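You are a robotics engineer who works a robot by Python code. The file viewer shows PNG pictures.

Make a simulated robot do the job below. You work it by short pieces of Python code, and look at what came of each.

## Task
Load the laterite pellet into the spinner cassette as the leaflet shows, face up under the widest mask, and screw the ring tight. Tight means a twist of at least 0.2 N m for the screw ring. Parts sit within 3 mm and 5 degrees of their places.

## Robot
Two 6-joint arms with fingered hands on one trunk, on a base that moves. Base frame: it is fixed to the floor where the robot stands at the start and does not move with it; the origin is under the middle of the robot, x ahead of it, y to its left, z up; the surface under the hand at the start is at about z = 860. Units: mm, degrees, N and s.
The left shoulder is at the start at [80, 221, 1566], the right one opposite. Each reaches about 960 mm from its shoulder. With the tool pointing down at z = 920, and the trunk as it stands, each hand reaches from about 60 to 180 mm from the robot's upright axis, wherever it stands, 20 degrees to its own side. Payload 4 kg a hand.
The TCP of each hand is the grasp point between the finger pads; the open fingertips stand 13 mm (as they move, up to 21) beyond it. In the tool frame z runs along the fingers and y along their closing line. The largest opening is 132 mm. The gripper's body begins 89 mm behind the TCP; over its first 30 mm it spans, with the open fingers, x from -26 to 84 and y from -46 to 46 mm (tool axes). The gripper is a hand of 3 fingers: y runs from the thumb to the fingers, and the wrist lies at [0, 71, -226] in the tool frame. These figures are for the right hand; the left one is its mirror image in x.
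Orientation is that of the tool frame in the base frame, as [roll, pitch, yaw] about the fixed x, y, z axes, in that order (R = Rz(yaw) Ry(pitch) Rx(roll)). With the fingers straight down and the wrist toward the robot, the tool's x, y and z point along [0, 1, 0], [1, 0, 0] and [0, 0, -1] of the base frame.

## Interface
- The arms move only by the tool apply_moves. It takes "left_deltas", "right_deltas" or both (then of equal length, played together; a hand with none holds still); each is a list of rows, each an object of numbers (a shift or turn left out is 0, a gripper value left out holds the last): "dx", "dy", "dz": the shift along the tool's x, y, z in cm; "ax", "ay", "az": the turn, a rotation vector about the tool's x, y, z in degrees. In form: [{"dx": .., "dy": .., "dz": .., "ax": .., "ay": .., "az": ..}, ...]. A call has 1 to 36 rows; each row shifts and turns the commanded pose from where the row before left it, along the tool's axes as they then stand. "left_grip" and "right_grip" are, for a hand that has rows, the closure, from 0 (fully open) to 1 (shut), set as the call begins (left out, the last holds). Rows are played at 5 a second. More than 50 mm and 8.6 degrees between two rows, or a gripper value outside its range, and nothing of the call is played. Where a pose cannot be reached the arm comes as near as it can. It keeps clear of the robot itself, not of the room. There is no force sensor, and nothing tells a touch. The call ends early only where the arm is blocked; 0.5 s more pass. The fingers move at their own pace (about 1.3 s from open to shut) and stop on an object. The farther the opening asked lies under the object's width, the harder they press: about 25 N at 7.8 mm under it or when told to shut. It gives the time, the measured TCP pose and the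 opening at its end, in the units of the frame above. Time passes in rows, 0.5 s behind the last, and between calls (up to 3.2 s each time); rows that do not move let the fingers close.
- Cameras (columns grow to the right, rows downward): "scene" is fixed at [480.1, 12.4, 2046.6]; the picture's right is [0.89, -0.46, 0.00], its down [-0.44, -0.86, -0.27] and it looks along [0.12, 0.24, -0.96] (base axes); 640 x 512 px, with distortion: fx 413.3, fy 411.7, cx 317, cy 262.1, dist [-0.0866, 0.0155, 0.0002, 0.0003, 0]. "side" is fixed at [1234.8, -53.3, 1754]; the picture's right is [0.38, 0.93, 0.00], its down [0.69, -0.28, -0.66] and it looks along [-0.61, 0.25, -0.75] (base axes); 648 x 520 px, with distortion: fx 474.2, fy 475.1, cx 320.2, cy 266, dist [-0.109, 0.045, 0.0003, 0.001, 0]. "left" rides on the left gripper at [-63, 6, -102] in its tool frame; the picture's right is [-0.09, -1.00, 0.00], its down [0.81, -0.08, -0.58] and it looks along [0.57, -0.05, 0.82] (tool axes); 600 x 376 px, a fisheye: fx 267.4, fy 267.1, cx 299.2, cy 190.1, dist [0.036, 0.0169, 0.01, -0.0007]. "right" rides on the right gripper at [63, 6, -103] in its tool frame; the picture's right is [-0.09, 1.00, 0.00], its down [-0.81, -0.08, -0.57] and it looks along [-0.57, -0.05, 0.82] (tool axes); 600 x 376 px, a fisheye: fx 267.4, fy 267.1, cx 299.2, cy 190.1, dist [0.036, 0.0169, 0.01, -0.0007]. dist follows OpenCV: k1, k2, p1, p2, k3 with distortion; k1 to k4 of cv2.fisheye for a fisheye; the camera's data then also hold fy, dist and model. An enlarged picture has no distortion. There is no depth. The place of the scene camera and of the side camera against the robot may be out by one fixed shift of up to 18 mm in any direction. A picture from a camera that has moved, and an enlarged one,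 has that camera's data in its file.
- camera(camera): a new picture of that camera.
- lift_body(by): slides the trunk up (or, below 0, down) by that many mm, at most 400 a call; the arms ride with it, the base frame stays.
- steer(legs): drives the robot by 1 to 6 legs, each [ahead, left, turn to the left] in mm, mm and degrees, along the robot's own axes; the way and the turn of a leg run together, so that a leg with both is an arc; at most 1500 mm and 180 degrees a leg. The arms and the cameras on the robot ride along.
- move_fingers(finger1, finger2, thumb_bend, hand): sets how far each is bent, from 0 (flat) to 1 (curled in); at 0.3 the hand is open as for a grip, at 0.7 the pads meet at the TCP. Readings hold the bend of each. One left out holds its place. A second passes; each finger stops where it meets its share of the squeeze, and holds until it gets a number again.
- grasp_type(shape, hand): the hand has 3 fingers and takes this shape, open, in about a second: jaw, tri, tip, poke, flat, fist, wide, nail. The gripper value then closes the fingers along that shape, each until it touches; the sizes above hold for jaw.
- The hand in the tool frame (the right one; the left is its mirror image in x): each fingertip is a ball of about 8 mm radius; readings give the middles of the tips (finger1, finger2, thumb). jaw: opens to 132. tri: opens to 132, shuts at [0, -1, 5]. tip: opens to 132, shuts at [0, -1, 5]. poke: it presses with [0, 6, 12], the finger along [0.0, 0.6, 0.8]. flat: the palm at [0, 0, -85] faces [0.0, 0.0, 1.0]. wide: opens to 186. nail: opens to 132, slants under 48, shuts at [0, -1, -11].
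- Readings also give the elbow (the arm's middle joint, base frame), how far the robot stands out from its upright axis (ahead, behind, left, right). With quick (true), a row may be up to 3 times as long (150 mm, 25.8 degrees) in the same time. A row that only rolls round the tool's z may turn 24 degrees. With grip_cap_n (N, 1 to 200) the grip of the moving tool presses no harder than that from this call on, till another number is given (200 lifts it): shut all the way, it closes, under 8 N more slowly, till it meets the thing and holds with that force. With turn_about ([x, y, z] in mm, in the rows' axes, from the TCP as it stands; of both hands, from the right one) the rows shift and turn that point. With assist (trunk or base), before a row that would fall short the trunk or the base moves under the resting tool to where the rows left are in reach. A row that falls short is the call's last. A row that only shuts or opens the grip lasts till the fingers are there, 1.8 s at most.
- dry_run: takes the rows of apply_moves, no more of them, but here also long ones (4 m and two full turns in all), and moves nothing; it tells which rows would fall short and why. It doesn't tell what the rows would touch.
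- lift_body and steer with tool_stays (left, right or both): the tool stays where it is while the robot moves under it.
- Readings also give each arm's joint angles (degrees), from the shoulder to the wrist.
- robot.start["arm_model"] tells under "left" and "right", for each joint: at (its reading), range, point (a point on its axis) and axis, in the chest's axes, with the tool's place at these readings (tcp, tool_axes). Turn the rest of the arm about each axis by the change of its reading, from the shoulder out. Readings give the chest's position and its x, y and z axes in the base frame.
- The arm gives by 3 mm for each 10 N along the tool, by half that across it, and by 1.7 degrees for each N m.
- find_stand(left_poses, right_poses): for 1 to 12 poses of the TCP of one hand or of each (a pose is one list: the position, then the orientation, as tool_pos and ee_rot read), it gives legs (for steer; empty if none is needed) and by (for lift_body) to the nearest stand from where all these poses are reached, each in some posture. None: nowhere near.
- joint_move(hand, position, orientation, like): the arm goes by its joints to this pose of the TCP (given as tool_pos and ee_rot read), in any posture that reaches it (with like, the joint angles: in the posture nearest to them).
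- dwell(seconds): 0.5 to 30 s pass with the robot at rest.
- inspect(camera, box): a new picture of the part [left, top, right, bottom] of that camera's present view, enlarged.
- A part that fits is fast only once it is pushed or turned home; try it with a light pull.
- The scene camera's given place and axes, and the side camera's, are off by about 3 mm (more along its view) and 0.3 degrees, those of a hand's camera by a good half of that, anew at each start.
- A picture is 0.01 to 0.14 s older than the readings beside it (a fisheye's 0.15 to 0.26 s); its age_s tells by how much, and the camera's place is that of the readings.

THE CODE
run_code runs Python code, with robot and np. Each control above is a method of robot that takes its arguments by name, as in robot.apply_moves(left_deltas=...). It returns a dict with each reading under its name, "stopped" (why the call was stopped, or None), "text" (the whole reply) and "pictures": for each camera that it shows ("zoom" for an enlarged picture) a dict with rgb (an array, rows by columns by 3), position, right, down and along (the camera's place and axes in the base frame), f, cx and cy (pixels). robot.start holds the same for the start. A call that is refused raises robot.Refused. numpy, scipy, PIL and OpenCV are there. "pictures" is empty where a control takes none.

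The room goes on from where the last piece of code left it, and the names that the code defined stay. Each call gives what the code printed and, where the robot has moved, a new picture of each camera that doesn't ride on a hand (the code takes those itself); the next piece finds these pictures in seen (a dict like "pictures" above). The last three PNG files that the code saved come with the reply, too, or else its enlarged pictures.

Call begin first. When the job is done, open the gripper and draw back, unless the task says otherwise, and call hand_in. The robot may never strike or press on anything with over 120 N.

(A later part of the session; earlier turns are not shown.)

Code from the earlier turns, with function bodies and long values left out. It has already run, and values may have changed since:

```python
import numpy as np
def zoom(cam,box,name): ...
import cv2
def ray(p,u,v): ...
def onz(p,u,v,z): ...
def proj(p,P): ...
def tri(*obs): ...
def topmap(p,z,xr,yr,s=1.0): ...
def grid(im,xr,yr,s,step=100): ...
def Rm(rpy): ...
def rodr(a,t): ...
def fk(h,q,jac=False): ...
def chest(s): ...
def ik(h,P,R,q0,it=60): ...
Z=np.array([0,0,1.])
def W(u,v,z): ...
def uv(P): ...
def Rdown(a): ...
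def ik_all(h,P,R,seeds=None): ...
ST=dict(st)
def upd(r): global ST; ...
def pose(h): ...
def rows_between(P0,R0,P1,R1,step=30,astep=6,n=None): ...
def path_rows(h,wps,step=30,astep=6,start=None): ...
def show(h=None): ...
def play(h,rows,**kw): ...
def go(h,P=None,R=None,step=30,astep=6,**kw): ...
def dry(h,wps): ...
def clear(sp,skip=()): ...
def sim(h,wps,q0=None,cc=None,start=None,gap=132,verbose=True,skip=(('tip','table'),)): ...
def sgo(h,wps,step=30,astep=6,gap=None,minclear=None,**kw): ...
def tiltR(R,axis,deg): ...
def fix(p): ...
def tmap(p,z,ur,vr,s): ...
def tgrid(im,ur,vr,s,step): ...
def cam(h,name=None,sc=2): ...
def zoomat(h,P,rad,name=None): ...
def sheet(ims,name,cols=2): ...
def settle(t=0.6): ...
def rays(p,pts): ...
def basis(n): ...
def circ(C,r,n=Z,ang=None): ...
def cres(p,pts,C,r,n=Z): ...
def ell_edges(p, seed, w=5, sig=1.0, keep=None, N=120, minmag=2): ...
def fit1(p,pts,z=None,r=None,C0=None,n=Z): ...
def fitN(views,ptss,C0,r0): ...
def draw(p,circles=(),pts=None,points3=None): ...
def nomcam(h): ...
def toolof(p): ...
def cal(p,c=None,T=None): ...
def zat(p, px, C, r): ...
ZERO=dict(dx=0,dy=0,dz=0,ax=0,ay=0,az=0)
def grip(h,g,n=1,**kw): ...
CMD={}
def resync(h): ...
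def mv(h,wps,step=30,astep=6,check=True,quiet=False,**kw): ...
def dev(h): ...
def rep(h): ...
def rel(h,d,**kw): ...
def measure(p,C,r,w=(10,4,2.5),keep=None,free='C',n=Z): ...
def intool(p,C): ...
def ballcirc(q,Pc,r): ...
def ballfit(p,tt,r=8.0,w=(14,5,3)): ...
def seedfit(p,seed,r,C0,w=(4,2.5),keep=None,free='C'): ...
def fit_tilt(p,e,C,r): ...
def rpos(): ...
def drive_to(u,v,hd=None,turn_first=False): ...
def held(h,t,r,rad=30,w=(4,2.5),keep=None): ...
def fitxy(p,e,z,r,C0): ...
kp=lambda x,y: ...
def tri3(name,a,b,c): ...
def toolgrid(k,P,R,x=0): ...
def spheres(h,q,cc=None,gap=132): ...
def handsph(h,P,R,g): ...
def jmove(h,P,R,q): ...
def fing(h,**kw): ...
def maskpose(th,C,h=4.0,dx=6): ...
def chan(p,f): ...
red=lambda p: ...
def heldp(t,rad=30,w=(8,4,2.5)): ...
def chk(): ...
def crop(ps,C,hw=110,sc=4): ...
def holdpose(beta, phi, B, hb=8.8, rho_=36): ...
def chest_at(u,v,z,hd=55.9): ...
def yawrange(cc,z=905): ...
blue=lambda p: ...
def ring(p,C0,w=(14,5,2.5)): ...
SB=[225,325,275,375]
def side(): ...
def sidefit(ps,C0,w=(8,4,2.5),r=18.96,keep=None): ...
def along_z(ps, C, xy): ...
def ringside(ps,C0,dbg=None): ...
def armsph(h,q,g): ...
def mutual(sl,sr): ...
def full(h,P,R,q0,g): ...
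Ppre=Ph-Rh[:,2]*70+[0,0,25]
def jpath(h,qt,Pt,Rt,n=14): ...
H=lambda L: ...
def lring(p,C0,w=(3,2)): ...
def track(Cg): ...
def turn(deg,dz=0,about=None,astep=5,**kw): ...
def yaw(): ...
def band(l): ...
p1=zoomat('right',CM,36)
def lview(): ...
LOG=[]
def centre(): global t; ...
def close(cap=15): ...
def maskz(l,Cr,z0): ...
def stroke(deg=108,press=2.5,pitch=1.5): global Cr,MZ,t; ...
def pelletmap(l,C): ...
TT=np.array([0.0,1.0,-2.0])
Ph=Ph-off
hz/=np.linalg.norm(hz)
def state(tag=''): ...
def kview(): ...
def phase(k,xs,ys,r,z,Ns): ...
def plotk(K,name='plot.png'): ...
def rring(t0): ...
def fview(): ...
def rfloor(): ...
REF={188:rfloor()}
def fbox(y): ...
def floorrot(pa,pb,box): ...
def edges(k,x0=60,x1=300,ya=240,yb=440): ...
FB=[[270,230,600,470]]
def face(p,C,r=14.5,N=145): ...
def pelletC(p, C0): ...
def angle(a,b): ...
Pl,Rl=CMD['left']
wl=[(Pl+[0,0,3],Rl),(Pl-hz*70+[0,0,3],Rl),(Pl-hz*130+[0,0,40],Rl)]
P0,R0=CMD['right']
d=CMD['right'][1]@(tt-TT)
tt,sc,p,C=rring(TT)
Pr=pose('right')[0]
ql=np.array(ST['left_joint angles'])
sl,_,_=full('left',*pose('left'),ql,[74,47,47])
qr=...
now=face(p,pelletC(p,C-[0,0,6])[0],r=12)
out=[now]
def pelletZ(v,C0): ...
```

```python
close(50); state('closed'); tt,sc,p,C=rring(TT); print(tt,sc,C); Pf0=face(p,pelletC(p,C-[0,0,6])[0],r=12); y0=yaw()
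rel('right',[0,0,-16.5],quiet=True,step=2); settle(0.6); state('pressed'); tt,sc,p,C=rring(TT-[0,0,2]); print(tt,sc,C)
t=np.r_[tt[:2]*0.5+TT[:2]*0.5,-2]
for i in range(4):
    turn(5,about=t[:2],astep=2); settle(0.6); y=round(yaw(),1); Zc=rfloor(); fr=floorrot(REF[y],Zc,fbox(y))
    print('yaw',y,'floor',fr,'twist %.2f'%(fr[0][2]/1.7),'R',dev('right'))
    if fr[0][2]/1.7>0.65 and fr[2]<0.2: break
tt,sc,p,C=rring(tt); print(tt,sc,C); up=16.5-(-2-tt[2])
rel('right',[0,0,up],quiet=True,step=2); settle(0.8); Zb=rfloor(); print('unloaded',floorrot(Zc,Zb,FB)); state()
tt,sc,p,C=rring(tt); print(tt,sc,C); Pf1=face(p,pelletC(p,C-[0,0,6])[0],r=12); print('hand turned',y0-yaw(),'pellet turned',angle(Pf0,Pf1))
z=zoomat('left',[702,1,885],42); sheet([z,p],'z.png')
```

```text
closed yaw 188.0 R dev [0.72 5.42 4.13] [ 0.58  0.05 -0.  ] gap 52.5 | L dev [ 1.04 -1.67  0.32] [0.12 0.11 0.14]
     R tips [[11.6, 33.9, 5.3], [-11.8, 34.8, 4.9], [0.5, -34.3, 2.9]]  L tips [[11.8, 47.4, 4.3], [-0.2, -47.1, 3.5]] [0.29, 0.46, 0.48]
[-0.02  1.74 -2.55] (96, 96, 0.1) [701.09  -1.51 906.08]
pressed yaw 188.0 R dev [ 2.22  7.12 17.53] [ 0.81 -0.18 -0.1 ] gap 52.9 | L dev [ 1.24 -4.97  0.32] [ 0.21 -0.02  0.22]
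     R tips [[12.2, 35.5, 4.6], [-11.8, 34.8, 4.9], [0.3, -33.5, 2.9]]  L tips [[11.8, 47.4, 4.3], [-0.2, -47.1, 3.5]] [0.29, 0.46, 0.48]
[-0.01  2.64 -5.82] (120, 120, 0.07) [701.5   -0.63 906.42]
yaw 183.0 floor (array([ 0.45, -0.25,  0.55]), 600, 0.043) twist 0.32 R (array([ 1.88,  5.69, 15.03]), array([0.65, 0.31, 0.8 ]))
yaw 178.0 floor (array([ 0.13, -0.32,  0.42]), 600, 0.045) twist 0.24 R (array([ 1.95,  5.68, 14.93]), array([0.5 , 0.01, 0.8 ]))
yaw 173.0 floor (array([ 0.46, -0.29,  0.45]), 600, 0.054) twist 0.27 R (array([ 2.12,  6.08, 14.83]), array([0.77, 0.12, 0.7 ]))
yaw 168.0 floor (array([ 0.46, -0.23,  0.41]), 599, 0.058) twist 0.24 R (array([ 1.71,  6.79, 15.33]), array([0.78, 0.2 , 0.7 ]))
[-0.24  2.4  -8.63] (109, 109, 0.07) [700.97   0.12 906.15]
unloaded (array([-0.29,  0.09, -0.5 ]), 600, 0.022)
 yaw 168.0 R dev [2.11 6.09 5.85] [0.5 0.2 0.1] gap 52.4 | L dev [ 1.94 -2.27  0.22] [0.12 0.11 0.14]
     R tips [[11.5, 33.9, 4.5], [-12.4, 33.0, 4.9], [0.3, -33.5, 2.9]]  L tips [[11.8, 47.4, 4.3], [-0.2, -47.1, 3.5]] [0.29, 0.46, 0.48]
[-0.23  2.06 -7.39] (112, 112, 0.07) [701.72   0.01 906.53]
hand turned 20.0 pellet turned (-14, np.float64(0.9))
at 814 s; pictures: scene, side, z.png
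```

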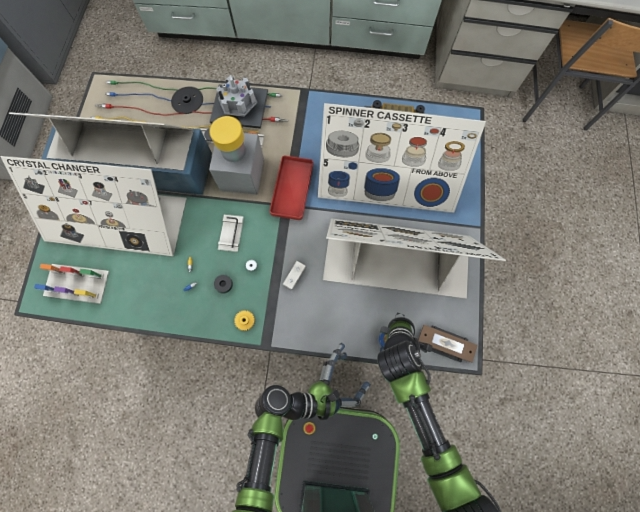

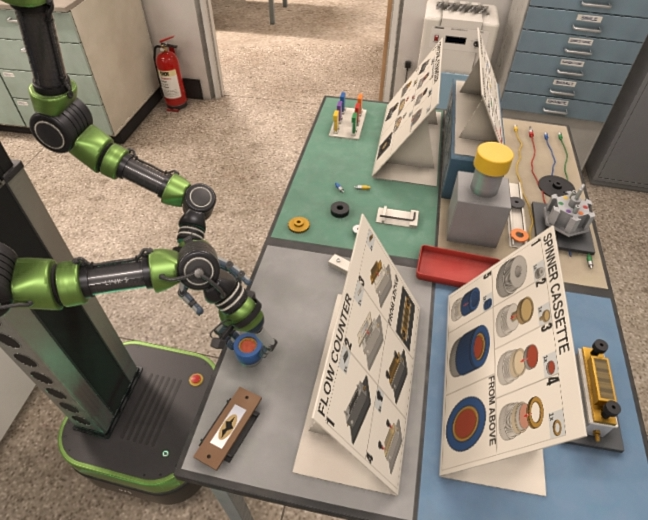

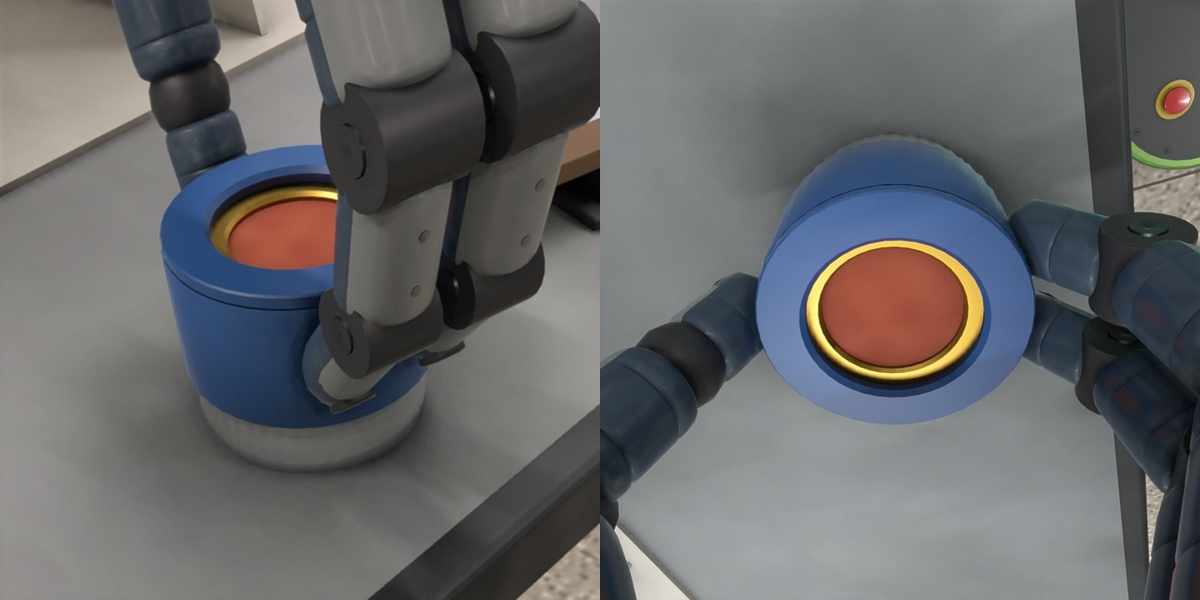

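```python
grip('right',0.48); settle(0.6)
tt,sc,p,C=rring(tt); print(tt,sc,C)
d=CMD['right'][1]@(tt-TT); print(d); assert np.linalg.norm(d)<8; rel('right',d,quiet=True)
turn(-(188-yaw()),about=TT[:2]); settle(0.5)
tt,sc,p,C=rring(TT); print(tt,sc,C)
mv('left',[(Pl-hz*70+[0,0,3],Rl),(Pl-hz*25+[0,0,3],Rl)],step=15); settle(0.5)
z=zoomat('left',[701,0,900],42)
C2,r2,m2,e2=measure(z,[701.5,0,909.0],29.45,w=(14,8,4,2.5)); P,R=toolof(z); pc=P+R@[6,0,5.5]+hz*25; print(C2,m2,len(e2),'pinch centre to be',pc)
pl=cam('left','l.png'); pr=cam('right','r.png')
```

```text
right grip 0.48 gap 68.4 [0.49, 0.49, 0.49] [[11.4, 42.8, 5.3], [-11.6, 41.8, 4.6], [-0.3, -44.0, 4.4]] [703.4, 0.1, 899.2]
[-0.43  1.82 -8.05] (114, 114, 0.06) [701.8    0.01 906.95]
[-0.89 -0.25  6.05]
[ 0.06  1.4  -2.22] (119, 119, 0.09) [701.35  -0.67 906.11]
 q [ -8.01  -8.2   66.64  75.89 -69.51 -20.1 ] err 0.0 clear (18, 'dip', 'table')
 q [-13.14  -2.42  60.79  78.2  -65.23 -19.11] err 0.0 clear (18, 'dip', 'table')
left cmd [674.96  -5.2  885.38] dev [ 1.54 -1.7  -0.28] [0.12 0.11 0.24] gap 106.9 q [-14.3, -3.1, 0.0, 61.8, 78.6, -64.0, -18.8] t 820.4
[701.01  -0.73 909.21] 0.10377326248518415 116 pinch centre to be [704.18   0.58 878.94]
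at 821 s; pictures: scene, side, l.png, r.png
```

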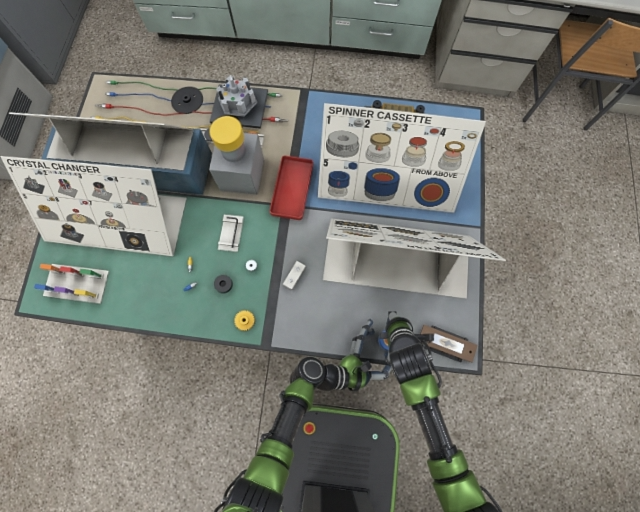

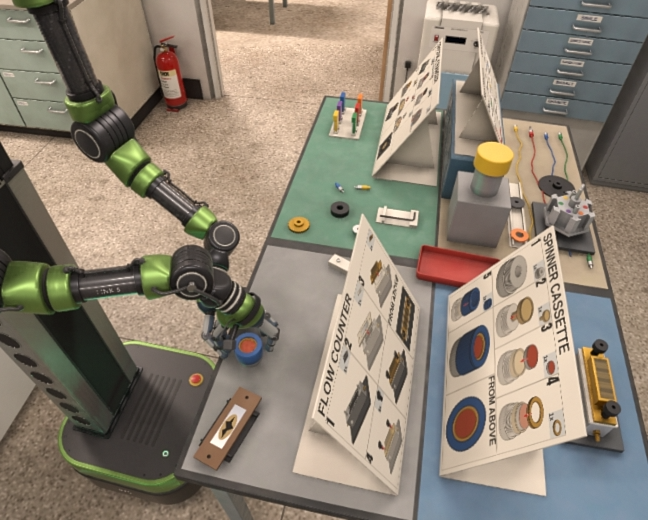

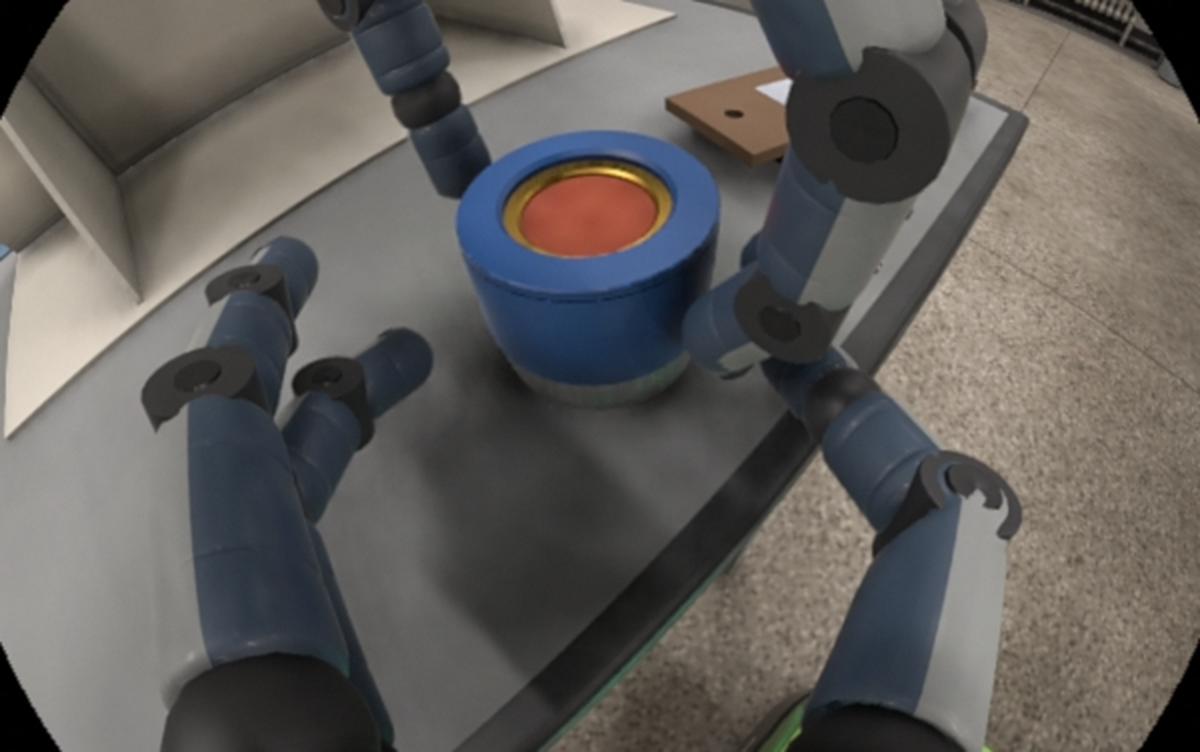

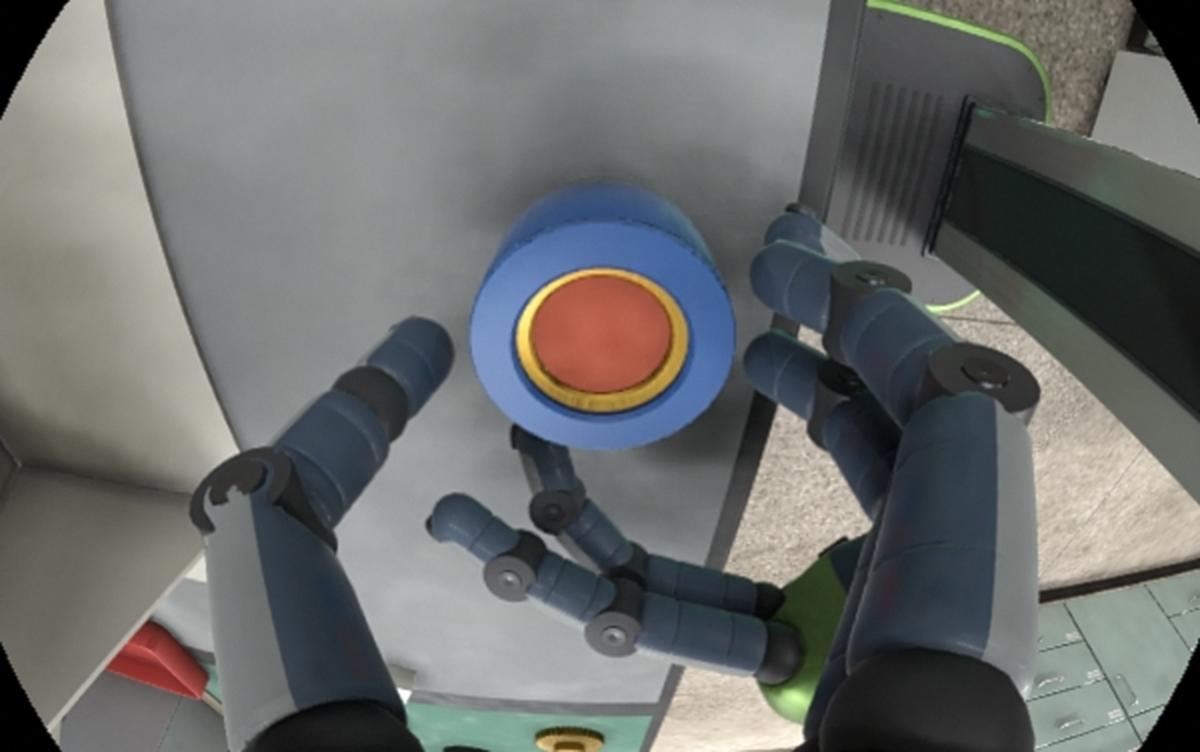

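```python
mv('left',[(Pl+[-2.0,0.7,1],Rl)],step=10); 
fing('left',finger2=0.5,thumb_bend=0.51)
rel('left',[0,0,-4.2],quiet=True); settle(0.5)
z=zoomat('left',[701,0,900],42)
C2,r2,m2,e2=measure(z,[701.5,0,909.0],29.45,w=(14,8,4,2.5)); P,R=toolof(z); pc=P+R@[6,0,5.5]; print(C2,m2,len(e2),'pinch centre',pc)
close(30); state('closed')
rel('right',[0,0,-7],quiet=True,step=2); settle(0.6); state('pressed')
upd(robot.apply_moves(left_deltas=[ZERO],grip_cap_n=20))
fing('left',finger2=0.55,thumb_bend=0.535)
fing('left',finger2=0.63,thumb_bend=0.588); settle(0.6); state('firm')
tt,sc,p,C=rring(TT); print(tt,sc,C); Pf1=face(p,pelletC(p,C-[0,0,6])[0],r=12)
print(floorrot(REF[188],rfloor(),fbox(188)))
z=zoomat('left',[703,2,880],42); P,R=toolof(z); tips=[P+R@np.array(tp) for tp in ST['left_fingertips']]; print(tips)
sheet([z,p],'z.png')
```

```text
q [-15.31   1.27  56.31  79.56 -63.27 -19.61] err 0.0 clear (10, 'tmid', 'table')
left cmd [697.42   0.7  883.38] dev [ 1.78 -0.7   0.02] [ 0.13 -0.    0.23] gap 106.9 q [-16.3, 0.6, 0.0, 57.4, 79.8, -62.2, -19.3] t 822.0
gap 101.6 [0.29, 0.5, 0.5] [[-12.0, 74.3, 5.5], [11.8, 41.0, 5.3], [-0.3, -41.3, 3.6]]
[700.42   0.2  908.75] 0.11776144726847804 117 pinch centre [702.02   2.25 873.01]
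closed yaw 188.0 R dev [1.67 6.24 4.61] [ 0.18 -0.09  0.2 ] gap 51.0 | L dev [ 1.38 -0.4   1.42] [0.12 0.11 0.14]
     R tips [[12.1, 33.5, 4.6], [-11.8, 34.2, 5.2], [0.2, -33.2, 3.0]]  L tips [[11.8, 41.0, 5.3], [-0.3, -41.3, 3.6]] [0.29, 0.5, 0.5]
pressed yaw 188.0 R dev [ 2.17  6.54 11.41] [ 0.31 -0.04  0.2 ] gap 51.5 | L dev [ 1.38 -0.7   1.62] [ 0.13 -0.    0.23]
     R tips [[12.1, 33.5, 4.6], [-11.8, 34.2, 5.2], [0.2, -33.2, 3.0]]  L tips [[11.8, 41.0, 5.3], [-0.3, -41.3, 3.6]] [0.29, 0.5, 0.5]
gap 97.0 [0.29, 0.55, 0.54] [[-12.0, 74.3, 5.5], [11.7, 33.5, 4.4], [0.0, -36.9, 4.4]]
gap 94.3 [0.29, 0.54, 0.56] [[-12.0, 74.3, 5.5], [11.7, 33.1, 6.8], [0.5, -33.8, 4.5]]
firm yaw 188.0 R dev [ 2.17  6.74 11.41] [ 0.27 -0.13  0.2 ] gap 51.7 | L dev [ 1.28 -4.3  -1.08] [-0.06  0.05  0.17]
     R tips [[12.1, 33.5, 4.6], [-11.8, 34.2, 5.2], [0.2, -33.2, 3.0]]  L tips [[12.0, 31.5, 7.5], [0.5, -33.8, 4.5]] [0.29, 0.55, 0.56]
[-0.18  1.74 -3.84] (108, 108, 0.08) [701.43  -0.02 907.19]
(array([-0.  , -0.32,  0.22]), 591, 0.025)
[array([697.72,  69.66, 899.36]), array([696.64,  30.58, 869.64]), array([707.87, -34.83, 870.68])]
at 831 s; pictures: scene, side, z.png
```

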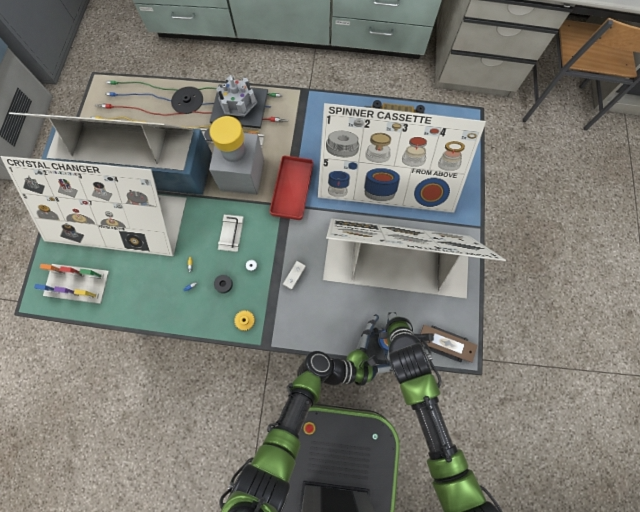

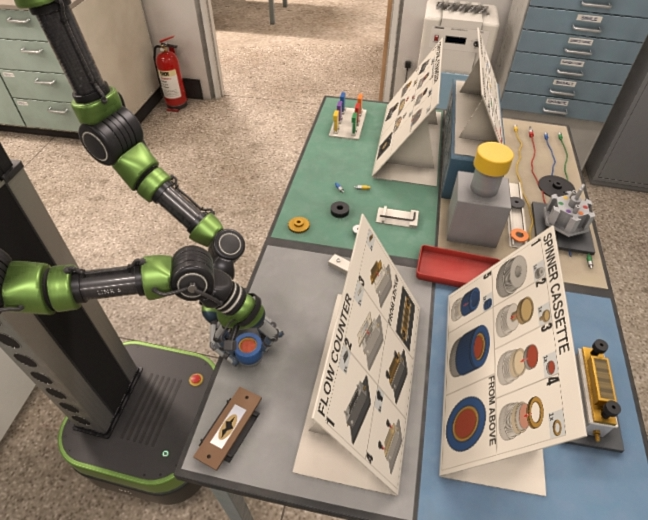

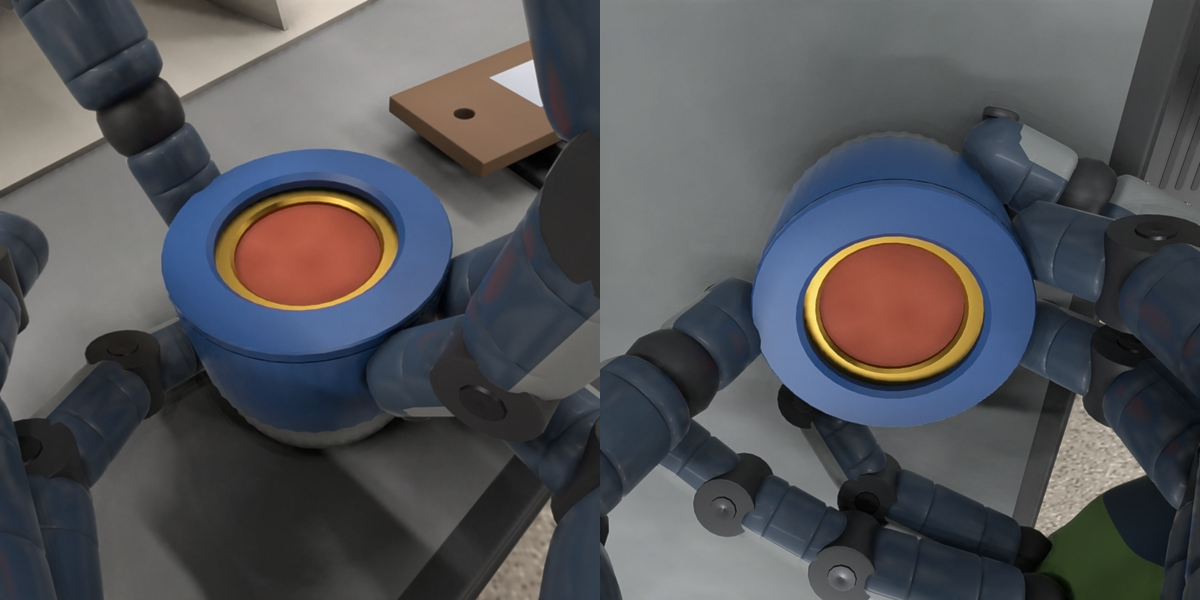

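```python
t=np.array([-0.1,1.4,-2])
pf=fix(robot.camera(camera='left')['pictures']['left']); c=proj(pf,[701-27,-0.5-6,876])[0]; BOX=[int(c[0]-58),int(c[1]-40),int(c[0]+42),int(c[1]+23)]; print(BOX)
K=[kview()]; TQ=[]
def step_(deg,sh):
    P0,R0=CMD['right']; A=P0+R0@np.r_[t[:2],0]+sh; R=tiltR(R0,Z,-deg)
    mv('right',[(A-R@np.r_[t[:2],0],R)],quiet=True); settle(0.6)
for i in range(7):
    step_(2.5,-hz*0.4); y=round(yaw(),1); Zc=rfloor(); fr=floorrot(REF[y],Zc,fbox(y)); TQ.append(fr[0][2]/1.7)
    print('yaw',y,'floor',fr,'twist %.2f'%TQ[-1],'R',dev('right'),'L',dev('left'),ST['left_fingertips'][1:],ST['left_bend']); K.append(kview())
    if len(TQ)>1 and min(TQ[-2:])>0.55: break
tt,sc,p,C=rring(tt); print(tt,sc,C); Pf2=face(p,pelletC(p,C-[0,0,6])[0],r=12); print('pellet turned',angle(Pf1,Pf2))
edges.__defaults__=(140,330,240,460); o=plotk(K)
sheet([k['rgb'][60:480] for k in (K[0],K[2],K[-2],K[-1])],'k.png',cols=2)
```

```text
[241, 187, 341, 250]
yaw 185.5 floor (array([ 0.08, -0.33, -0.18]), 600, 0.025) twist -0.11 R (array([ 2.21,  6.35, 10.41]), array([ 0.31, -0.06,  0.2 ])) L (array([ 1.38, -4.  , -0.98]), array([0.02, 0.03, 0.06])) [[12.0, 33.0, 6.7], [-0.1, -32.5, 4.4]] [0.29, 0.55, 0.56]
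yaw 183.0 floor (array([ 0.19, -0.39,  0.24]), 600, 0.031) twist 0.14 R (array([ 2.65,  6.47, 10.41]), array([ 0.39, -0.12,  0.5 ])) L (array([ 1.28, -4.1 , -1.18]), array([ 0.08,  0.12, -0.15])) [[12.0, 33.0, 6.7], [-0.1, -32.5, 4.4]] [0.29, 0.55, 0.56]
yaw 180.5 floor (array([ 0.1 , -0.28,  0.64]), 600, 0.024) twist 0.38 R (array([ 2.8 ,  6.49, 10.51]), array([ 0.58, -0.03,  0.7 ])) L (array([ 1.48, -3.  , -0.08]), array([ 0.16,  0.1 , -0.27])) [[11.7, 31.6, 7.4], [-0.1, -32.5, 4.4]] [0.29, 0.55, 0.56]
yaw 178.0 floor (array([ 0.22, -0.31,  0.24]), 600, 0.029) twist 0.14 R (array([ 2.84,  6.41, 10.31]), array([ 0.72, -0.03,  0.6 ])) L (array([ 1.28, -3.2 , -0.18]), array([ 0.2 ,  0.09, -0.27])) [[11.7, 31.6, 7.4], [-0.1, -32.5, 4.4]] [0.29, 0.55, 0.56]
yaw 175.5 floor (array([ 0.09, -0.22,  0.5 ]), 600, 0.038) twist 0.29 R (array([ 2.69,  6.94, 10.61]), array([0.34, 0.11, 0.9 ])) L (array([ 0.98, -3.1 , -0.38]), array([ 0.27,  0.06, -0.39])) [[11.7, 31.6, 7.4], [-0.1, -32.5, 4.4]] [0.29, 0.55, 0.56]
yaw 173.0 floor (array([ 0.22, -0.28,  0.73]), 600, 0.04) twist 0.43 R (array([ 2.83,  7.06, 10.51]), array([ 0.36, -0.05,  1.1 ])) L (array([ 0.68, -2.  , -0.48]), array([ 0.26,  0.17, -0.38])) [[11.7, 31.6, 7.4], [-0.1, -32.5, 4.4]] [0.29, 0.55, 0.56]
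yaw 170.5 floor (array([ 0.31, -0.26,  0.52]), 600, 0.051) twist 0.30 R (array([ 2.68,  7.39, 10.41]), array([ 0.57, -0.13,  0.8 ])) L (array([ 1.78, -2.8 , -0.98]), array([ 0.41,  0.13, -0.11])) [[11.7, 31.6, 7.4], [-0.1, -32.5, 4.4]] [0.29, 0.55, 0.56]
[-0.27  1.26 -4.07] (108, 108, 0.07) [699.06  -0.29 906.33]
pellet turned (-12, np.float64(0.96))
at 840 s; pictures: scene, side, plot.png, k.png
```

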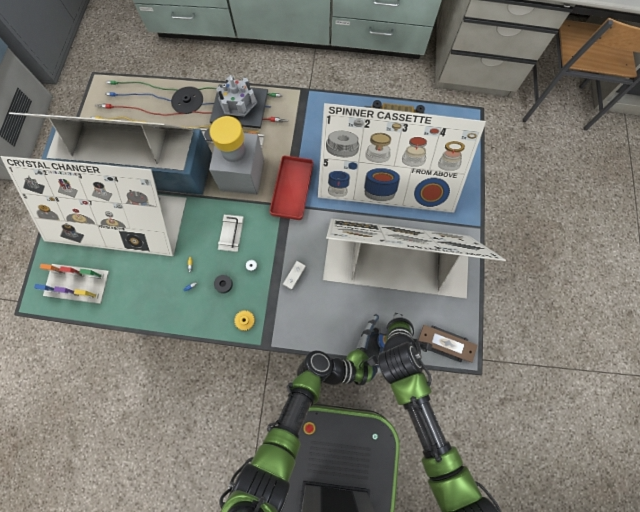

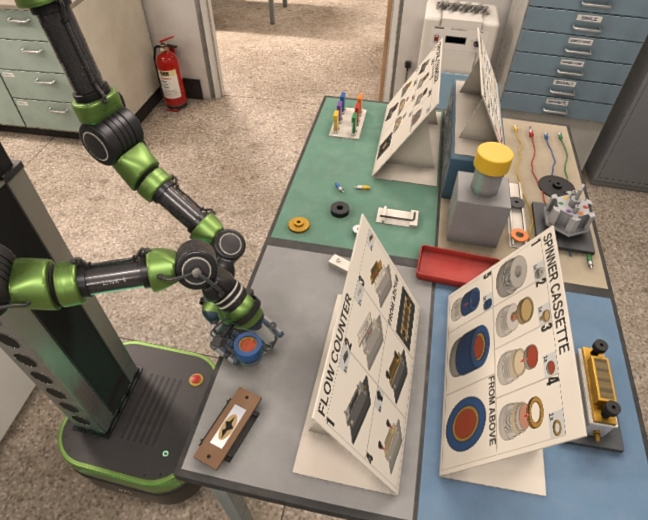

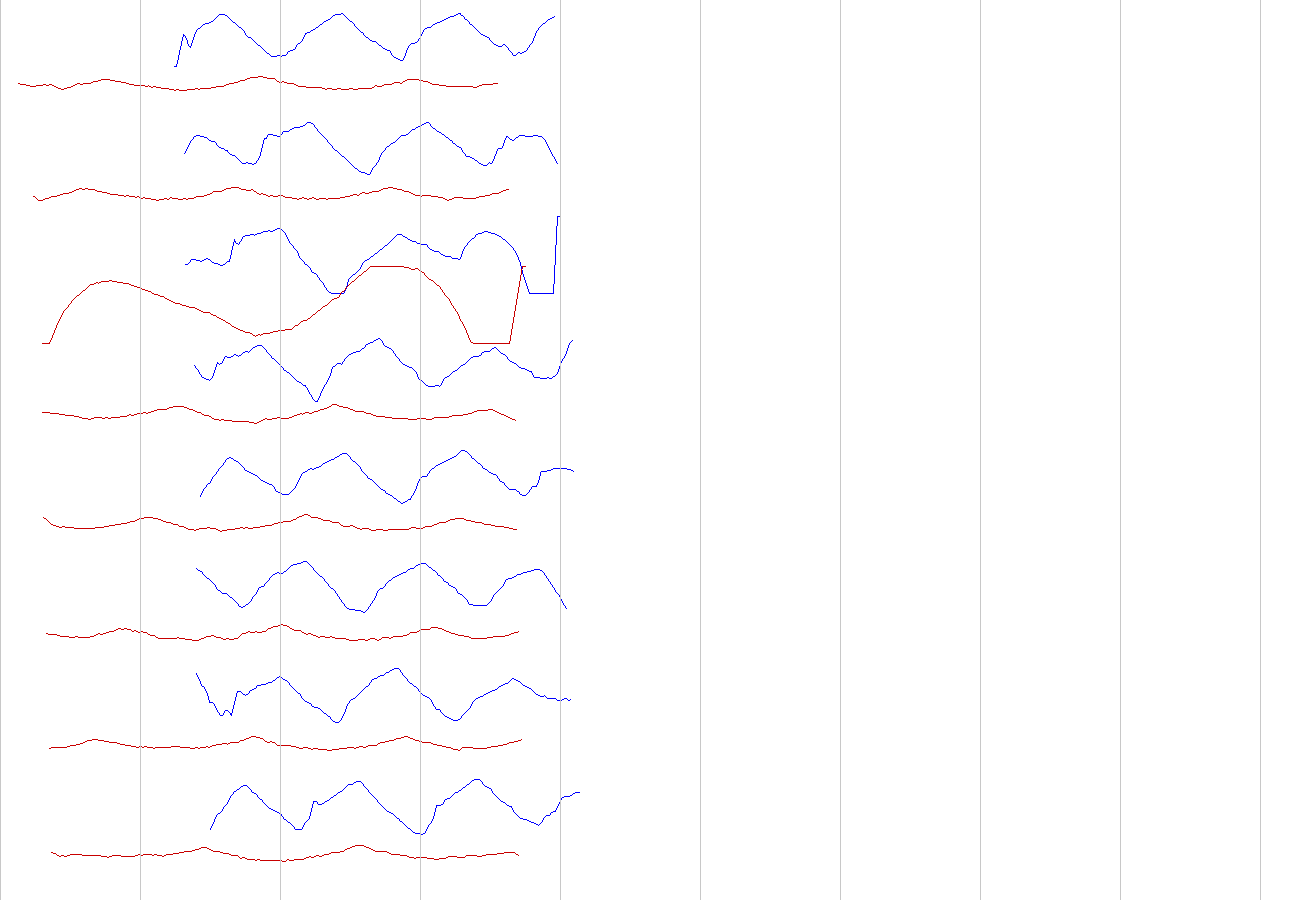

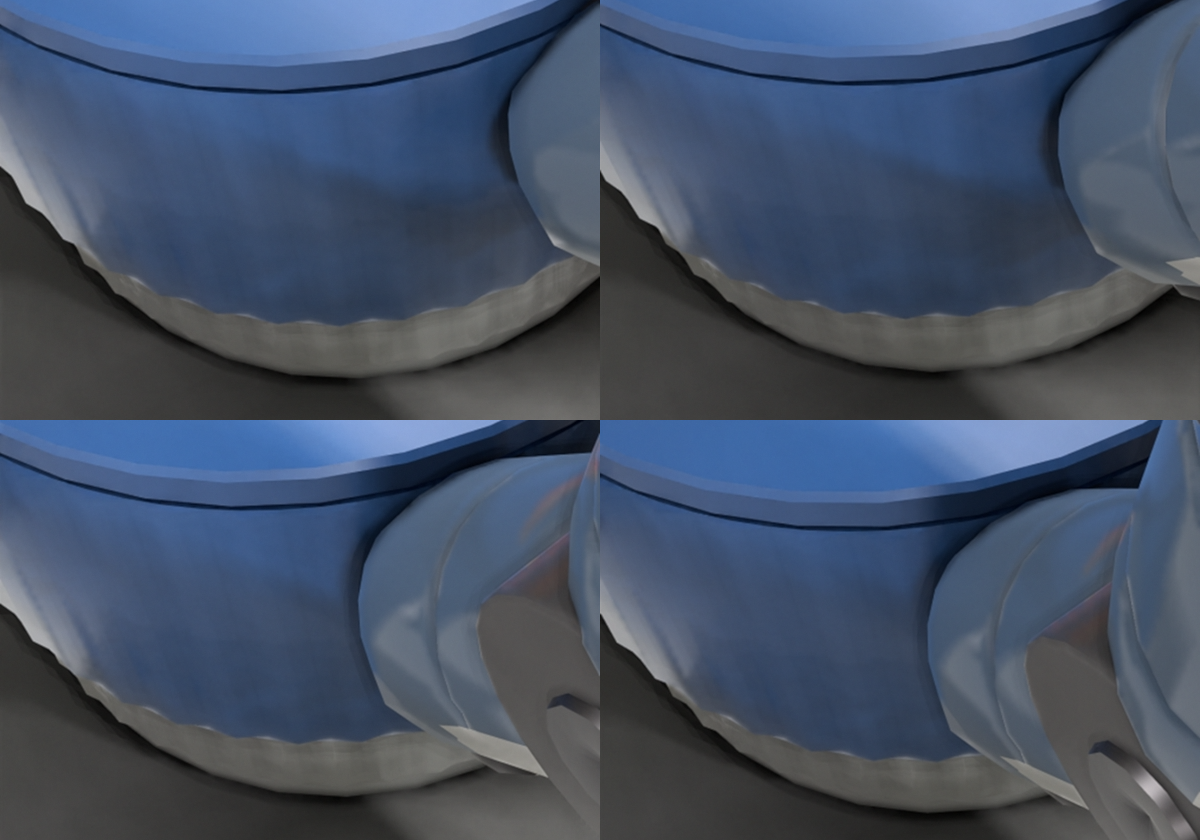

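```python
fing('left',finger2=0.5,thumb_bend=0.5); settle(0.5); Za=rfloor(); print('left opened',floorrot(Zc,Za,FB))
rel('right',[0,0,5.5],quiet=True,step=2); settle(0.8); Zb=rfloor(); print('unloaded, total',floorrot(Zc,Zb,FB)); state()
rel('left',[0,0,5],quiet=True); fing('left',finger2=0.46,thumb_bend=0.47)
Pq=CMD['left'][0]
mv('left',[(Pq-hz*70+[0,0,2],Rl),(Pq-hz*130+[0,0,40],Rl)],step=15); settle(0.5)
grip('right',0.47); settle(0.6)
tt,sc,p,C=rring(tt); print(tt,sc,C)
Pf3=face(p,pelletC(p,C-[0,0,6])[0],r=12); print('since reference',angle(now,Pf3),'against strokes 1, 3, 9',[angle(out[k],Pf3) for k in (2,3,6)])
pl=cam('left','l.png')
```

```text
gap 102.4 [0.29, 0.5, 0.5] [[-12.0, 74.3, 5.5], [11.8, 41.1, 5.8], [-0.2, -41.2, 4.1]]
left opened (array([ 0.  , -0.01, -0.27]), 600, 0.008)
unloaded, total (array([-0.21,  0.04, -0.52]), 600, 0.025)
 yaw 170.5 R dev [1.68 5.69 5.31] [ 0.35 -0.06  0.3 ] gap 51.8 | L dev [ 0.98 -1.2   1.42] [ 0.17 -0.01  0.23]
     R tips [[11.1, 32.9, 5.1], [-11.7, 32.9, 5.6], [0.5, -34.4, 2.6]]  L tips [[11.8, 40.9, 5.2], [-0.2, -41.2, 4.1]] [0.29, 0.5, 0.5]
gap 107.0 [0.29, 0.46, 0.47] [[-12.0, 74.3, 5.5], [11.5, 46.4, 5.1], [0.1, -47.3, 3.8]]
 q [ -7.88  -8.32  66.93  75.77 -69.65 -19.98] err 0.0 clear (17, 'dip', 'table')
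 q [  1.76 -18.44  82.98  70.29 -79.49 -16.69] err 0.0 clear (38, 'dip', 'table')
left cmd [570.26 -26.33 924.18] dev [ 1.14 -1.67  1.42] [ 0.17 -0.01  0.13] gap 107.0 q [0.6, -19.3, 0.0, 83.8, 70.7, -78.2, -16.5] t 847.2
right grip 0.47 gap 70.4 [0.49, 0.48, 0.49] [[11.8, 43.1, 4.8], [-12.1, 43.4, 4.4], [0.4, -44.2, 4.2]] [698.6, -2.0, 902.3]
[-0.42  0.8  -4.29] (115, 115, 0.06) [698.04  -2.03 906.49]
since reference (-32, np.float64(0.97)) against strokes 1, 3, 9 [(36, np.float64(0.46)), (50, np.float64(0.73)), (74, np.float64(0.9))]
at 849 s; pictures: scene, side, l.png
```

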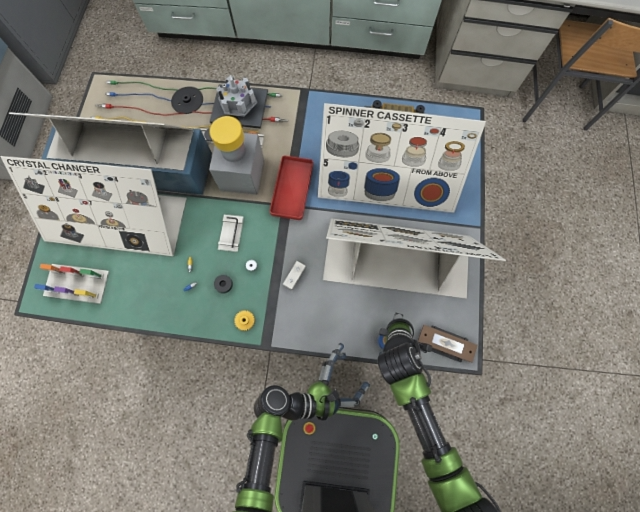

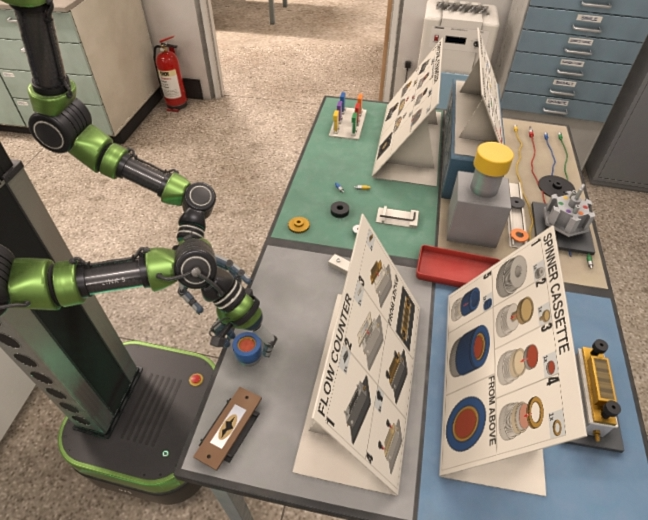

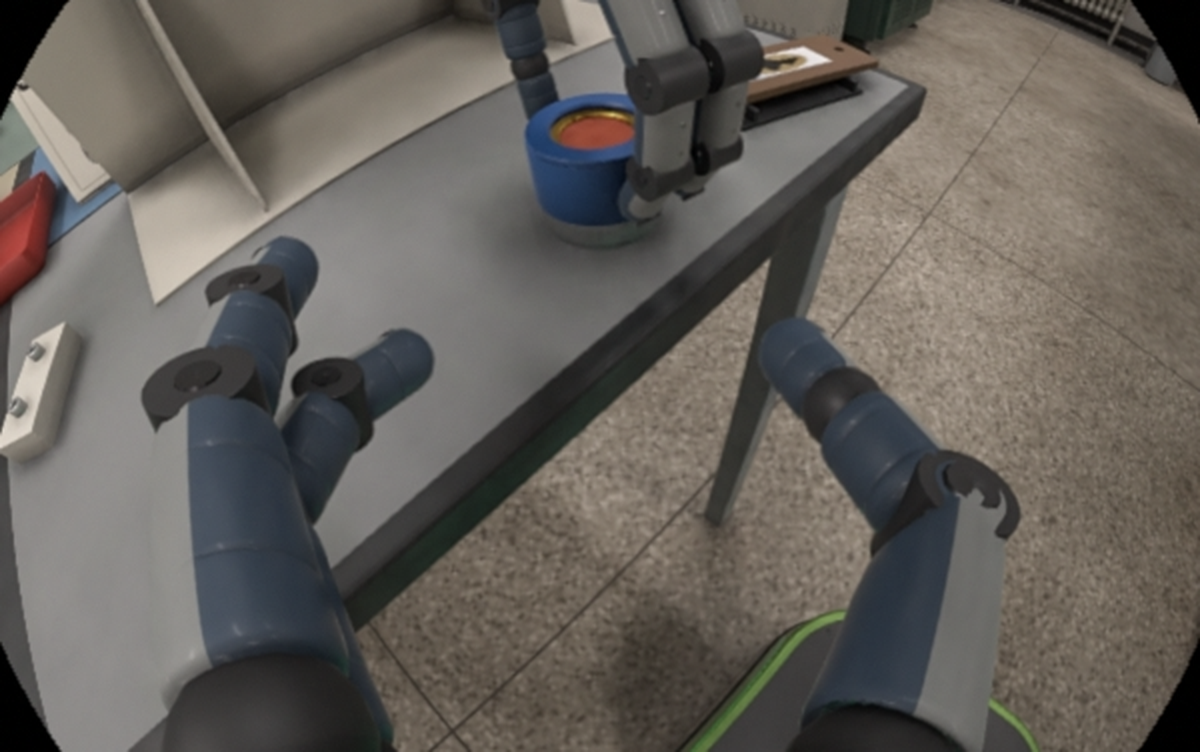

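```python
d=CMD['right'][1]@(tt-TT); rel('right',d,quiet=True); settle(0.5)
close(18); tt,sc,p,C=rring(TT); print(tt,sc,C)
rel('right',[0,0,-1],quiet=True)
turn(52,about=tt[:2],astep=4); settle(0.6); state()
tt,sc,p,C=rring(TT); print(tt,sc,C)
z=zoomat('left',[701,0,900],42); C2,r2,m2,e2=measure(z,[699,-2,909.0],29.45,w=(14,8,4,2.5)); print(C2,m2,len(e2))
d=np.array([702.2,0.9])-C[:2]; print(d); assert np.linalg.norm(d)<9
rel('right',[d[0],d[1],0.7],quiet=True,step=3); settle(0.6)
grip('right',0.43); settle(0.6)
tt,sc,p,C=rring(TT); print(tt,sc,C)
Pf4=face(p,pelletC(p,C-[0,0,6])[0],r=12); print('turned',angle(Pf3,Pf4),'against strokes 1, 3, 9',[angle(out[k],Pf4) for k in (2,3,6)])
s=side(); sheet([p,s],'z.png')
```

```text
[ 0.09  1.88 -2.54] (111, 111, 0.07) [697.74  -2.48 906.45]
 yaw 118.5 R dev [2.61 4.68 5.81] [ 0.4  -0.04  0.2 ] gap 51.8 | L dev [ 1.24 -1.87  1.32] [ 0.17 -0.01  0.13]
     R tips [[12.2, 33.4, 4.6], [-12.5, 33.9, 4.6], [-0.5, -33.1, 4.4]]  L tips [[11.5, 46.4, 5.1], [0.1, -47.3, 3.8]] [0.29, 0.46, 0.47]
[ 0.89  1.89 -3.62] (109, 109, 0.07) [698.88  -2.76 907.4 ]
[695.81  -2.61 909.86] 0.0824520918246705 63
[3.32 3.66]
right grip 0.43 gap 74.8 [0.47, 0.47, 0.48] [[12.0, 46.1, 5.8], [-12.3, 44.7, 5.0], [0.2, -45.7, 4.1]] [703.9, 1.4, 904.9]
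[ 1.54  2.07 -3.67] (111, 111, 0.08) [700.91  -0.46 908.01]
turned (-50, np.float64(0.95)) against strokes 1, 3, 9 [(-18, np.float64(0.4)), (-2, np.float64(0.65)), (24, np.float64(0.92))]
at 860 s; pictures: scene, side, z.png
```

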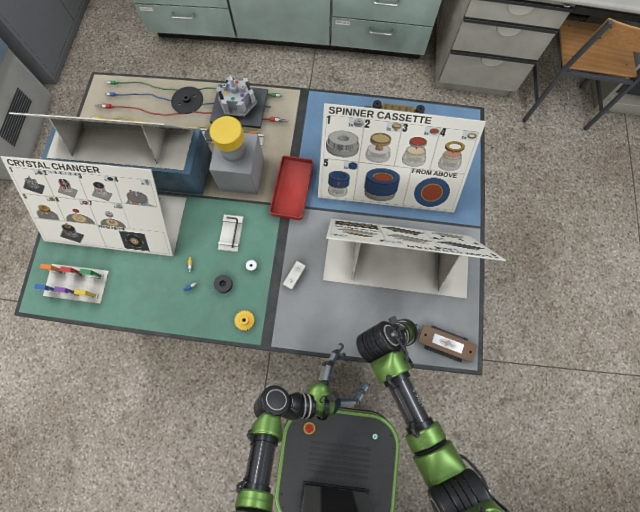

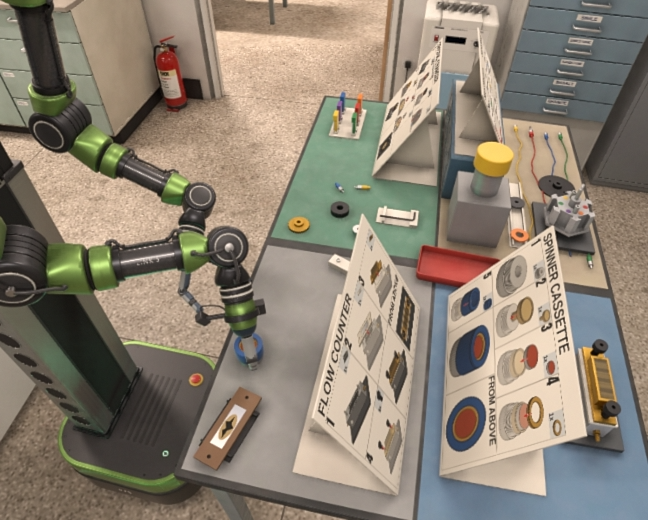

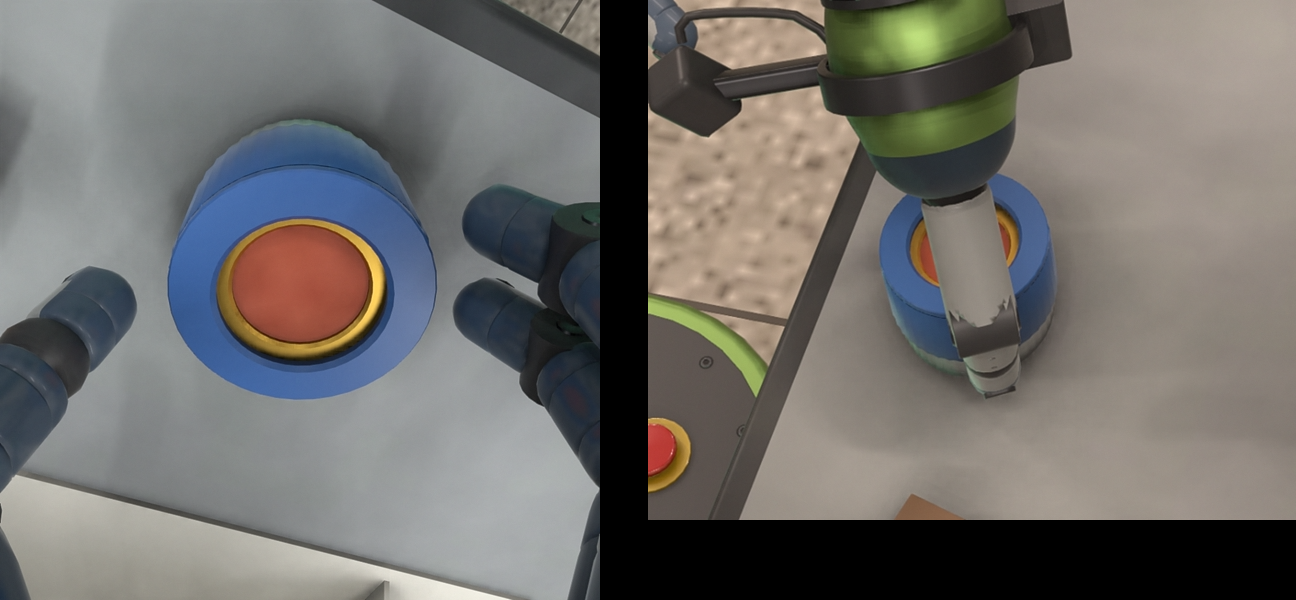

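```python
rel('right',[0,0,70],step=15); settle(0.6)
s=side()
cands=[(k,v) for k,v in list(globals().items()) if isinstance(v,dict) and 'rgb' in v and 'position' in v and abs(np.array(v['position'])[0]-1235)<5 and v.get('f',0)>1500]
cands+=[('SB%d'%i,v) for i,v in enumerate(SB) if isinstance(v,dict)]
ims=[];nm=[]
for k,v in cands:
    try:
        q=fix(dict(v)) if abs(np.array(v['position'])[2]-1754)<1 else v
        c=proj(q,[701.8,0.8,861.2])[0]
        if 0<c[0]<v['rgb'].shape[1] and 0<c[1]<v['rgb'].shape[0]:
            u0=uv(np.array([701.8,0.8,861.2])); im=tmap(q,861.2,(u0[0]-45,u0[0]+45),(u0[1]-45,u0[1]+45),4).copy(); cv2.circle(im,(180,180),112,(255,0,0),1); cv2.putText(im,k,(5,20),0,0.6,(255,255,0),2); ims.append(im); nm.append(k)
    except Exception as e: print(k,e)
print(nm); sheet(ims[:12],'z.png',cols=4)
```

```text
q [-30.93   7.65  88.12 -40.22 -96.19 -91.81] err 0.0 clear (64, 'tip', 'brown')
right cmd [701.51  -3.52 969.99] dev [1.09 4.72 4.61] [ 0.39 -0.14  0.3 ] gap 75.0 q [-30.9, 7.5, 0.0, 89.2, -40.4, -96.4, -92.3] t 861.6
['s', 'ps', 'sa', 'ps2', 's1']
at 862 s; pictures: scene, side, z.png
```

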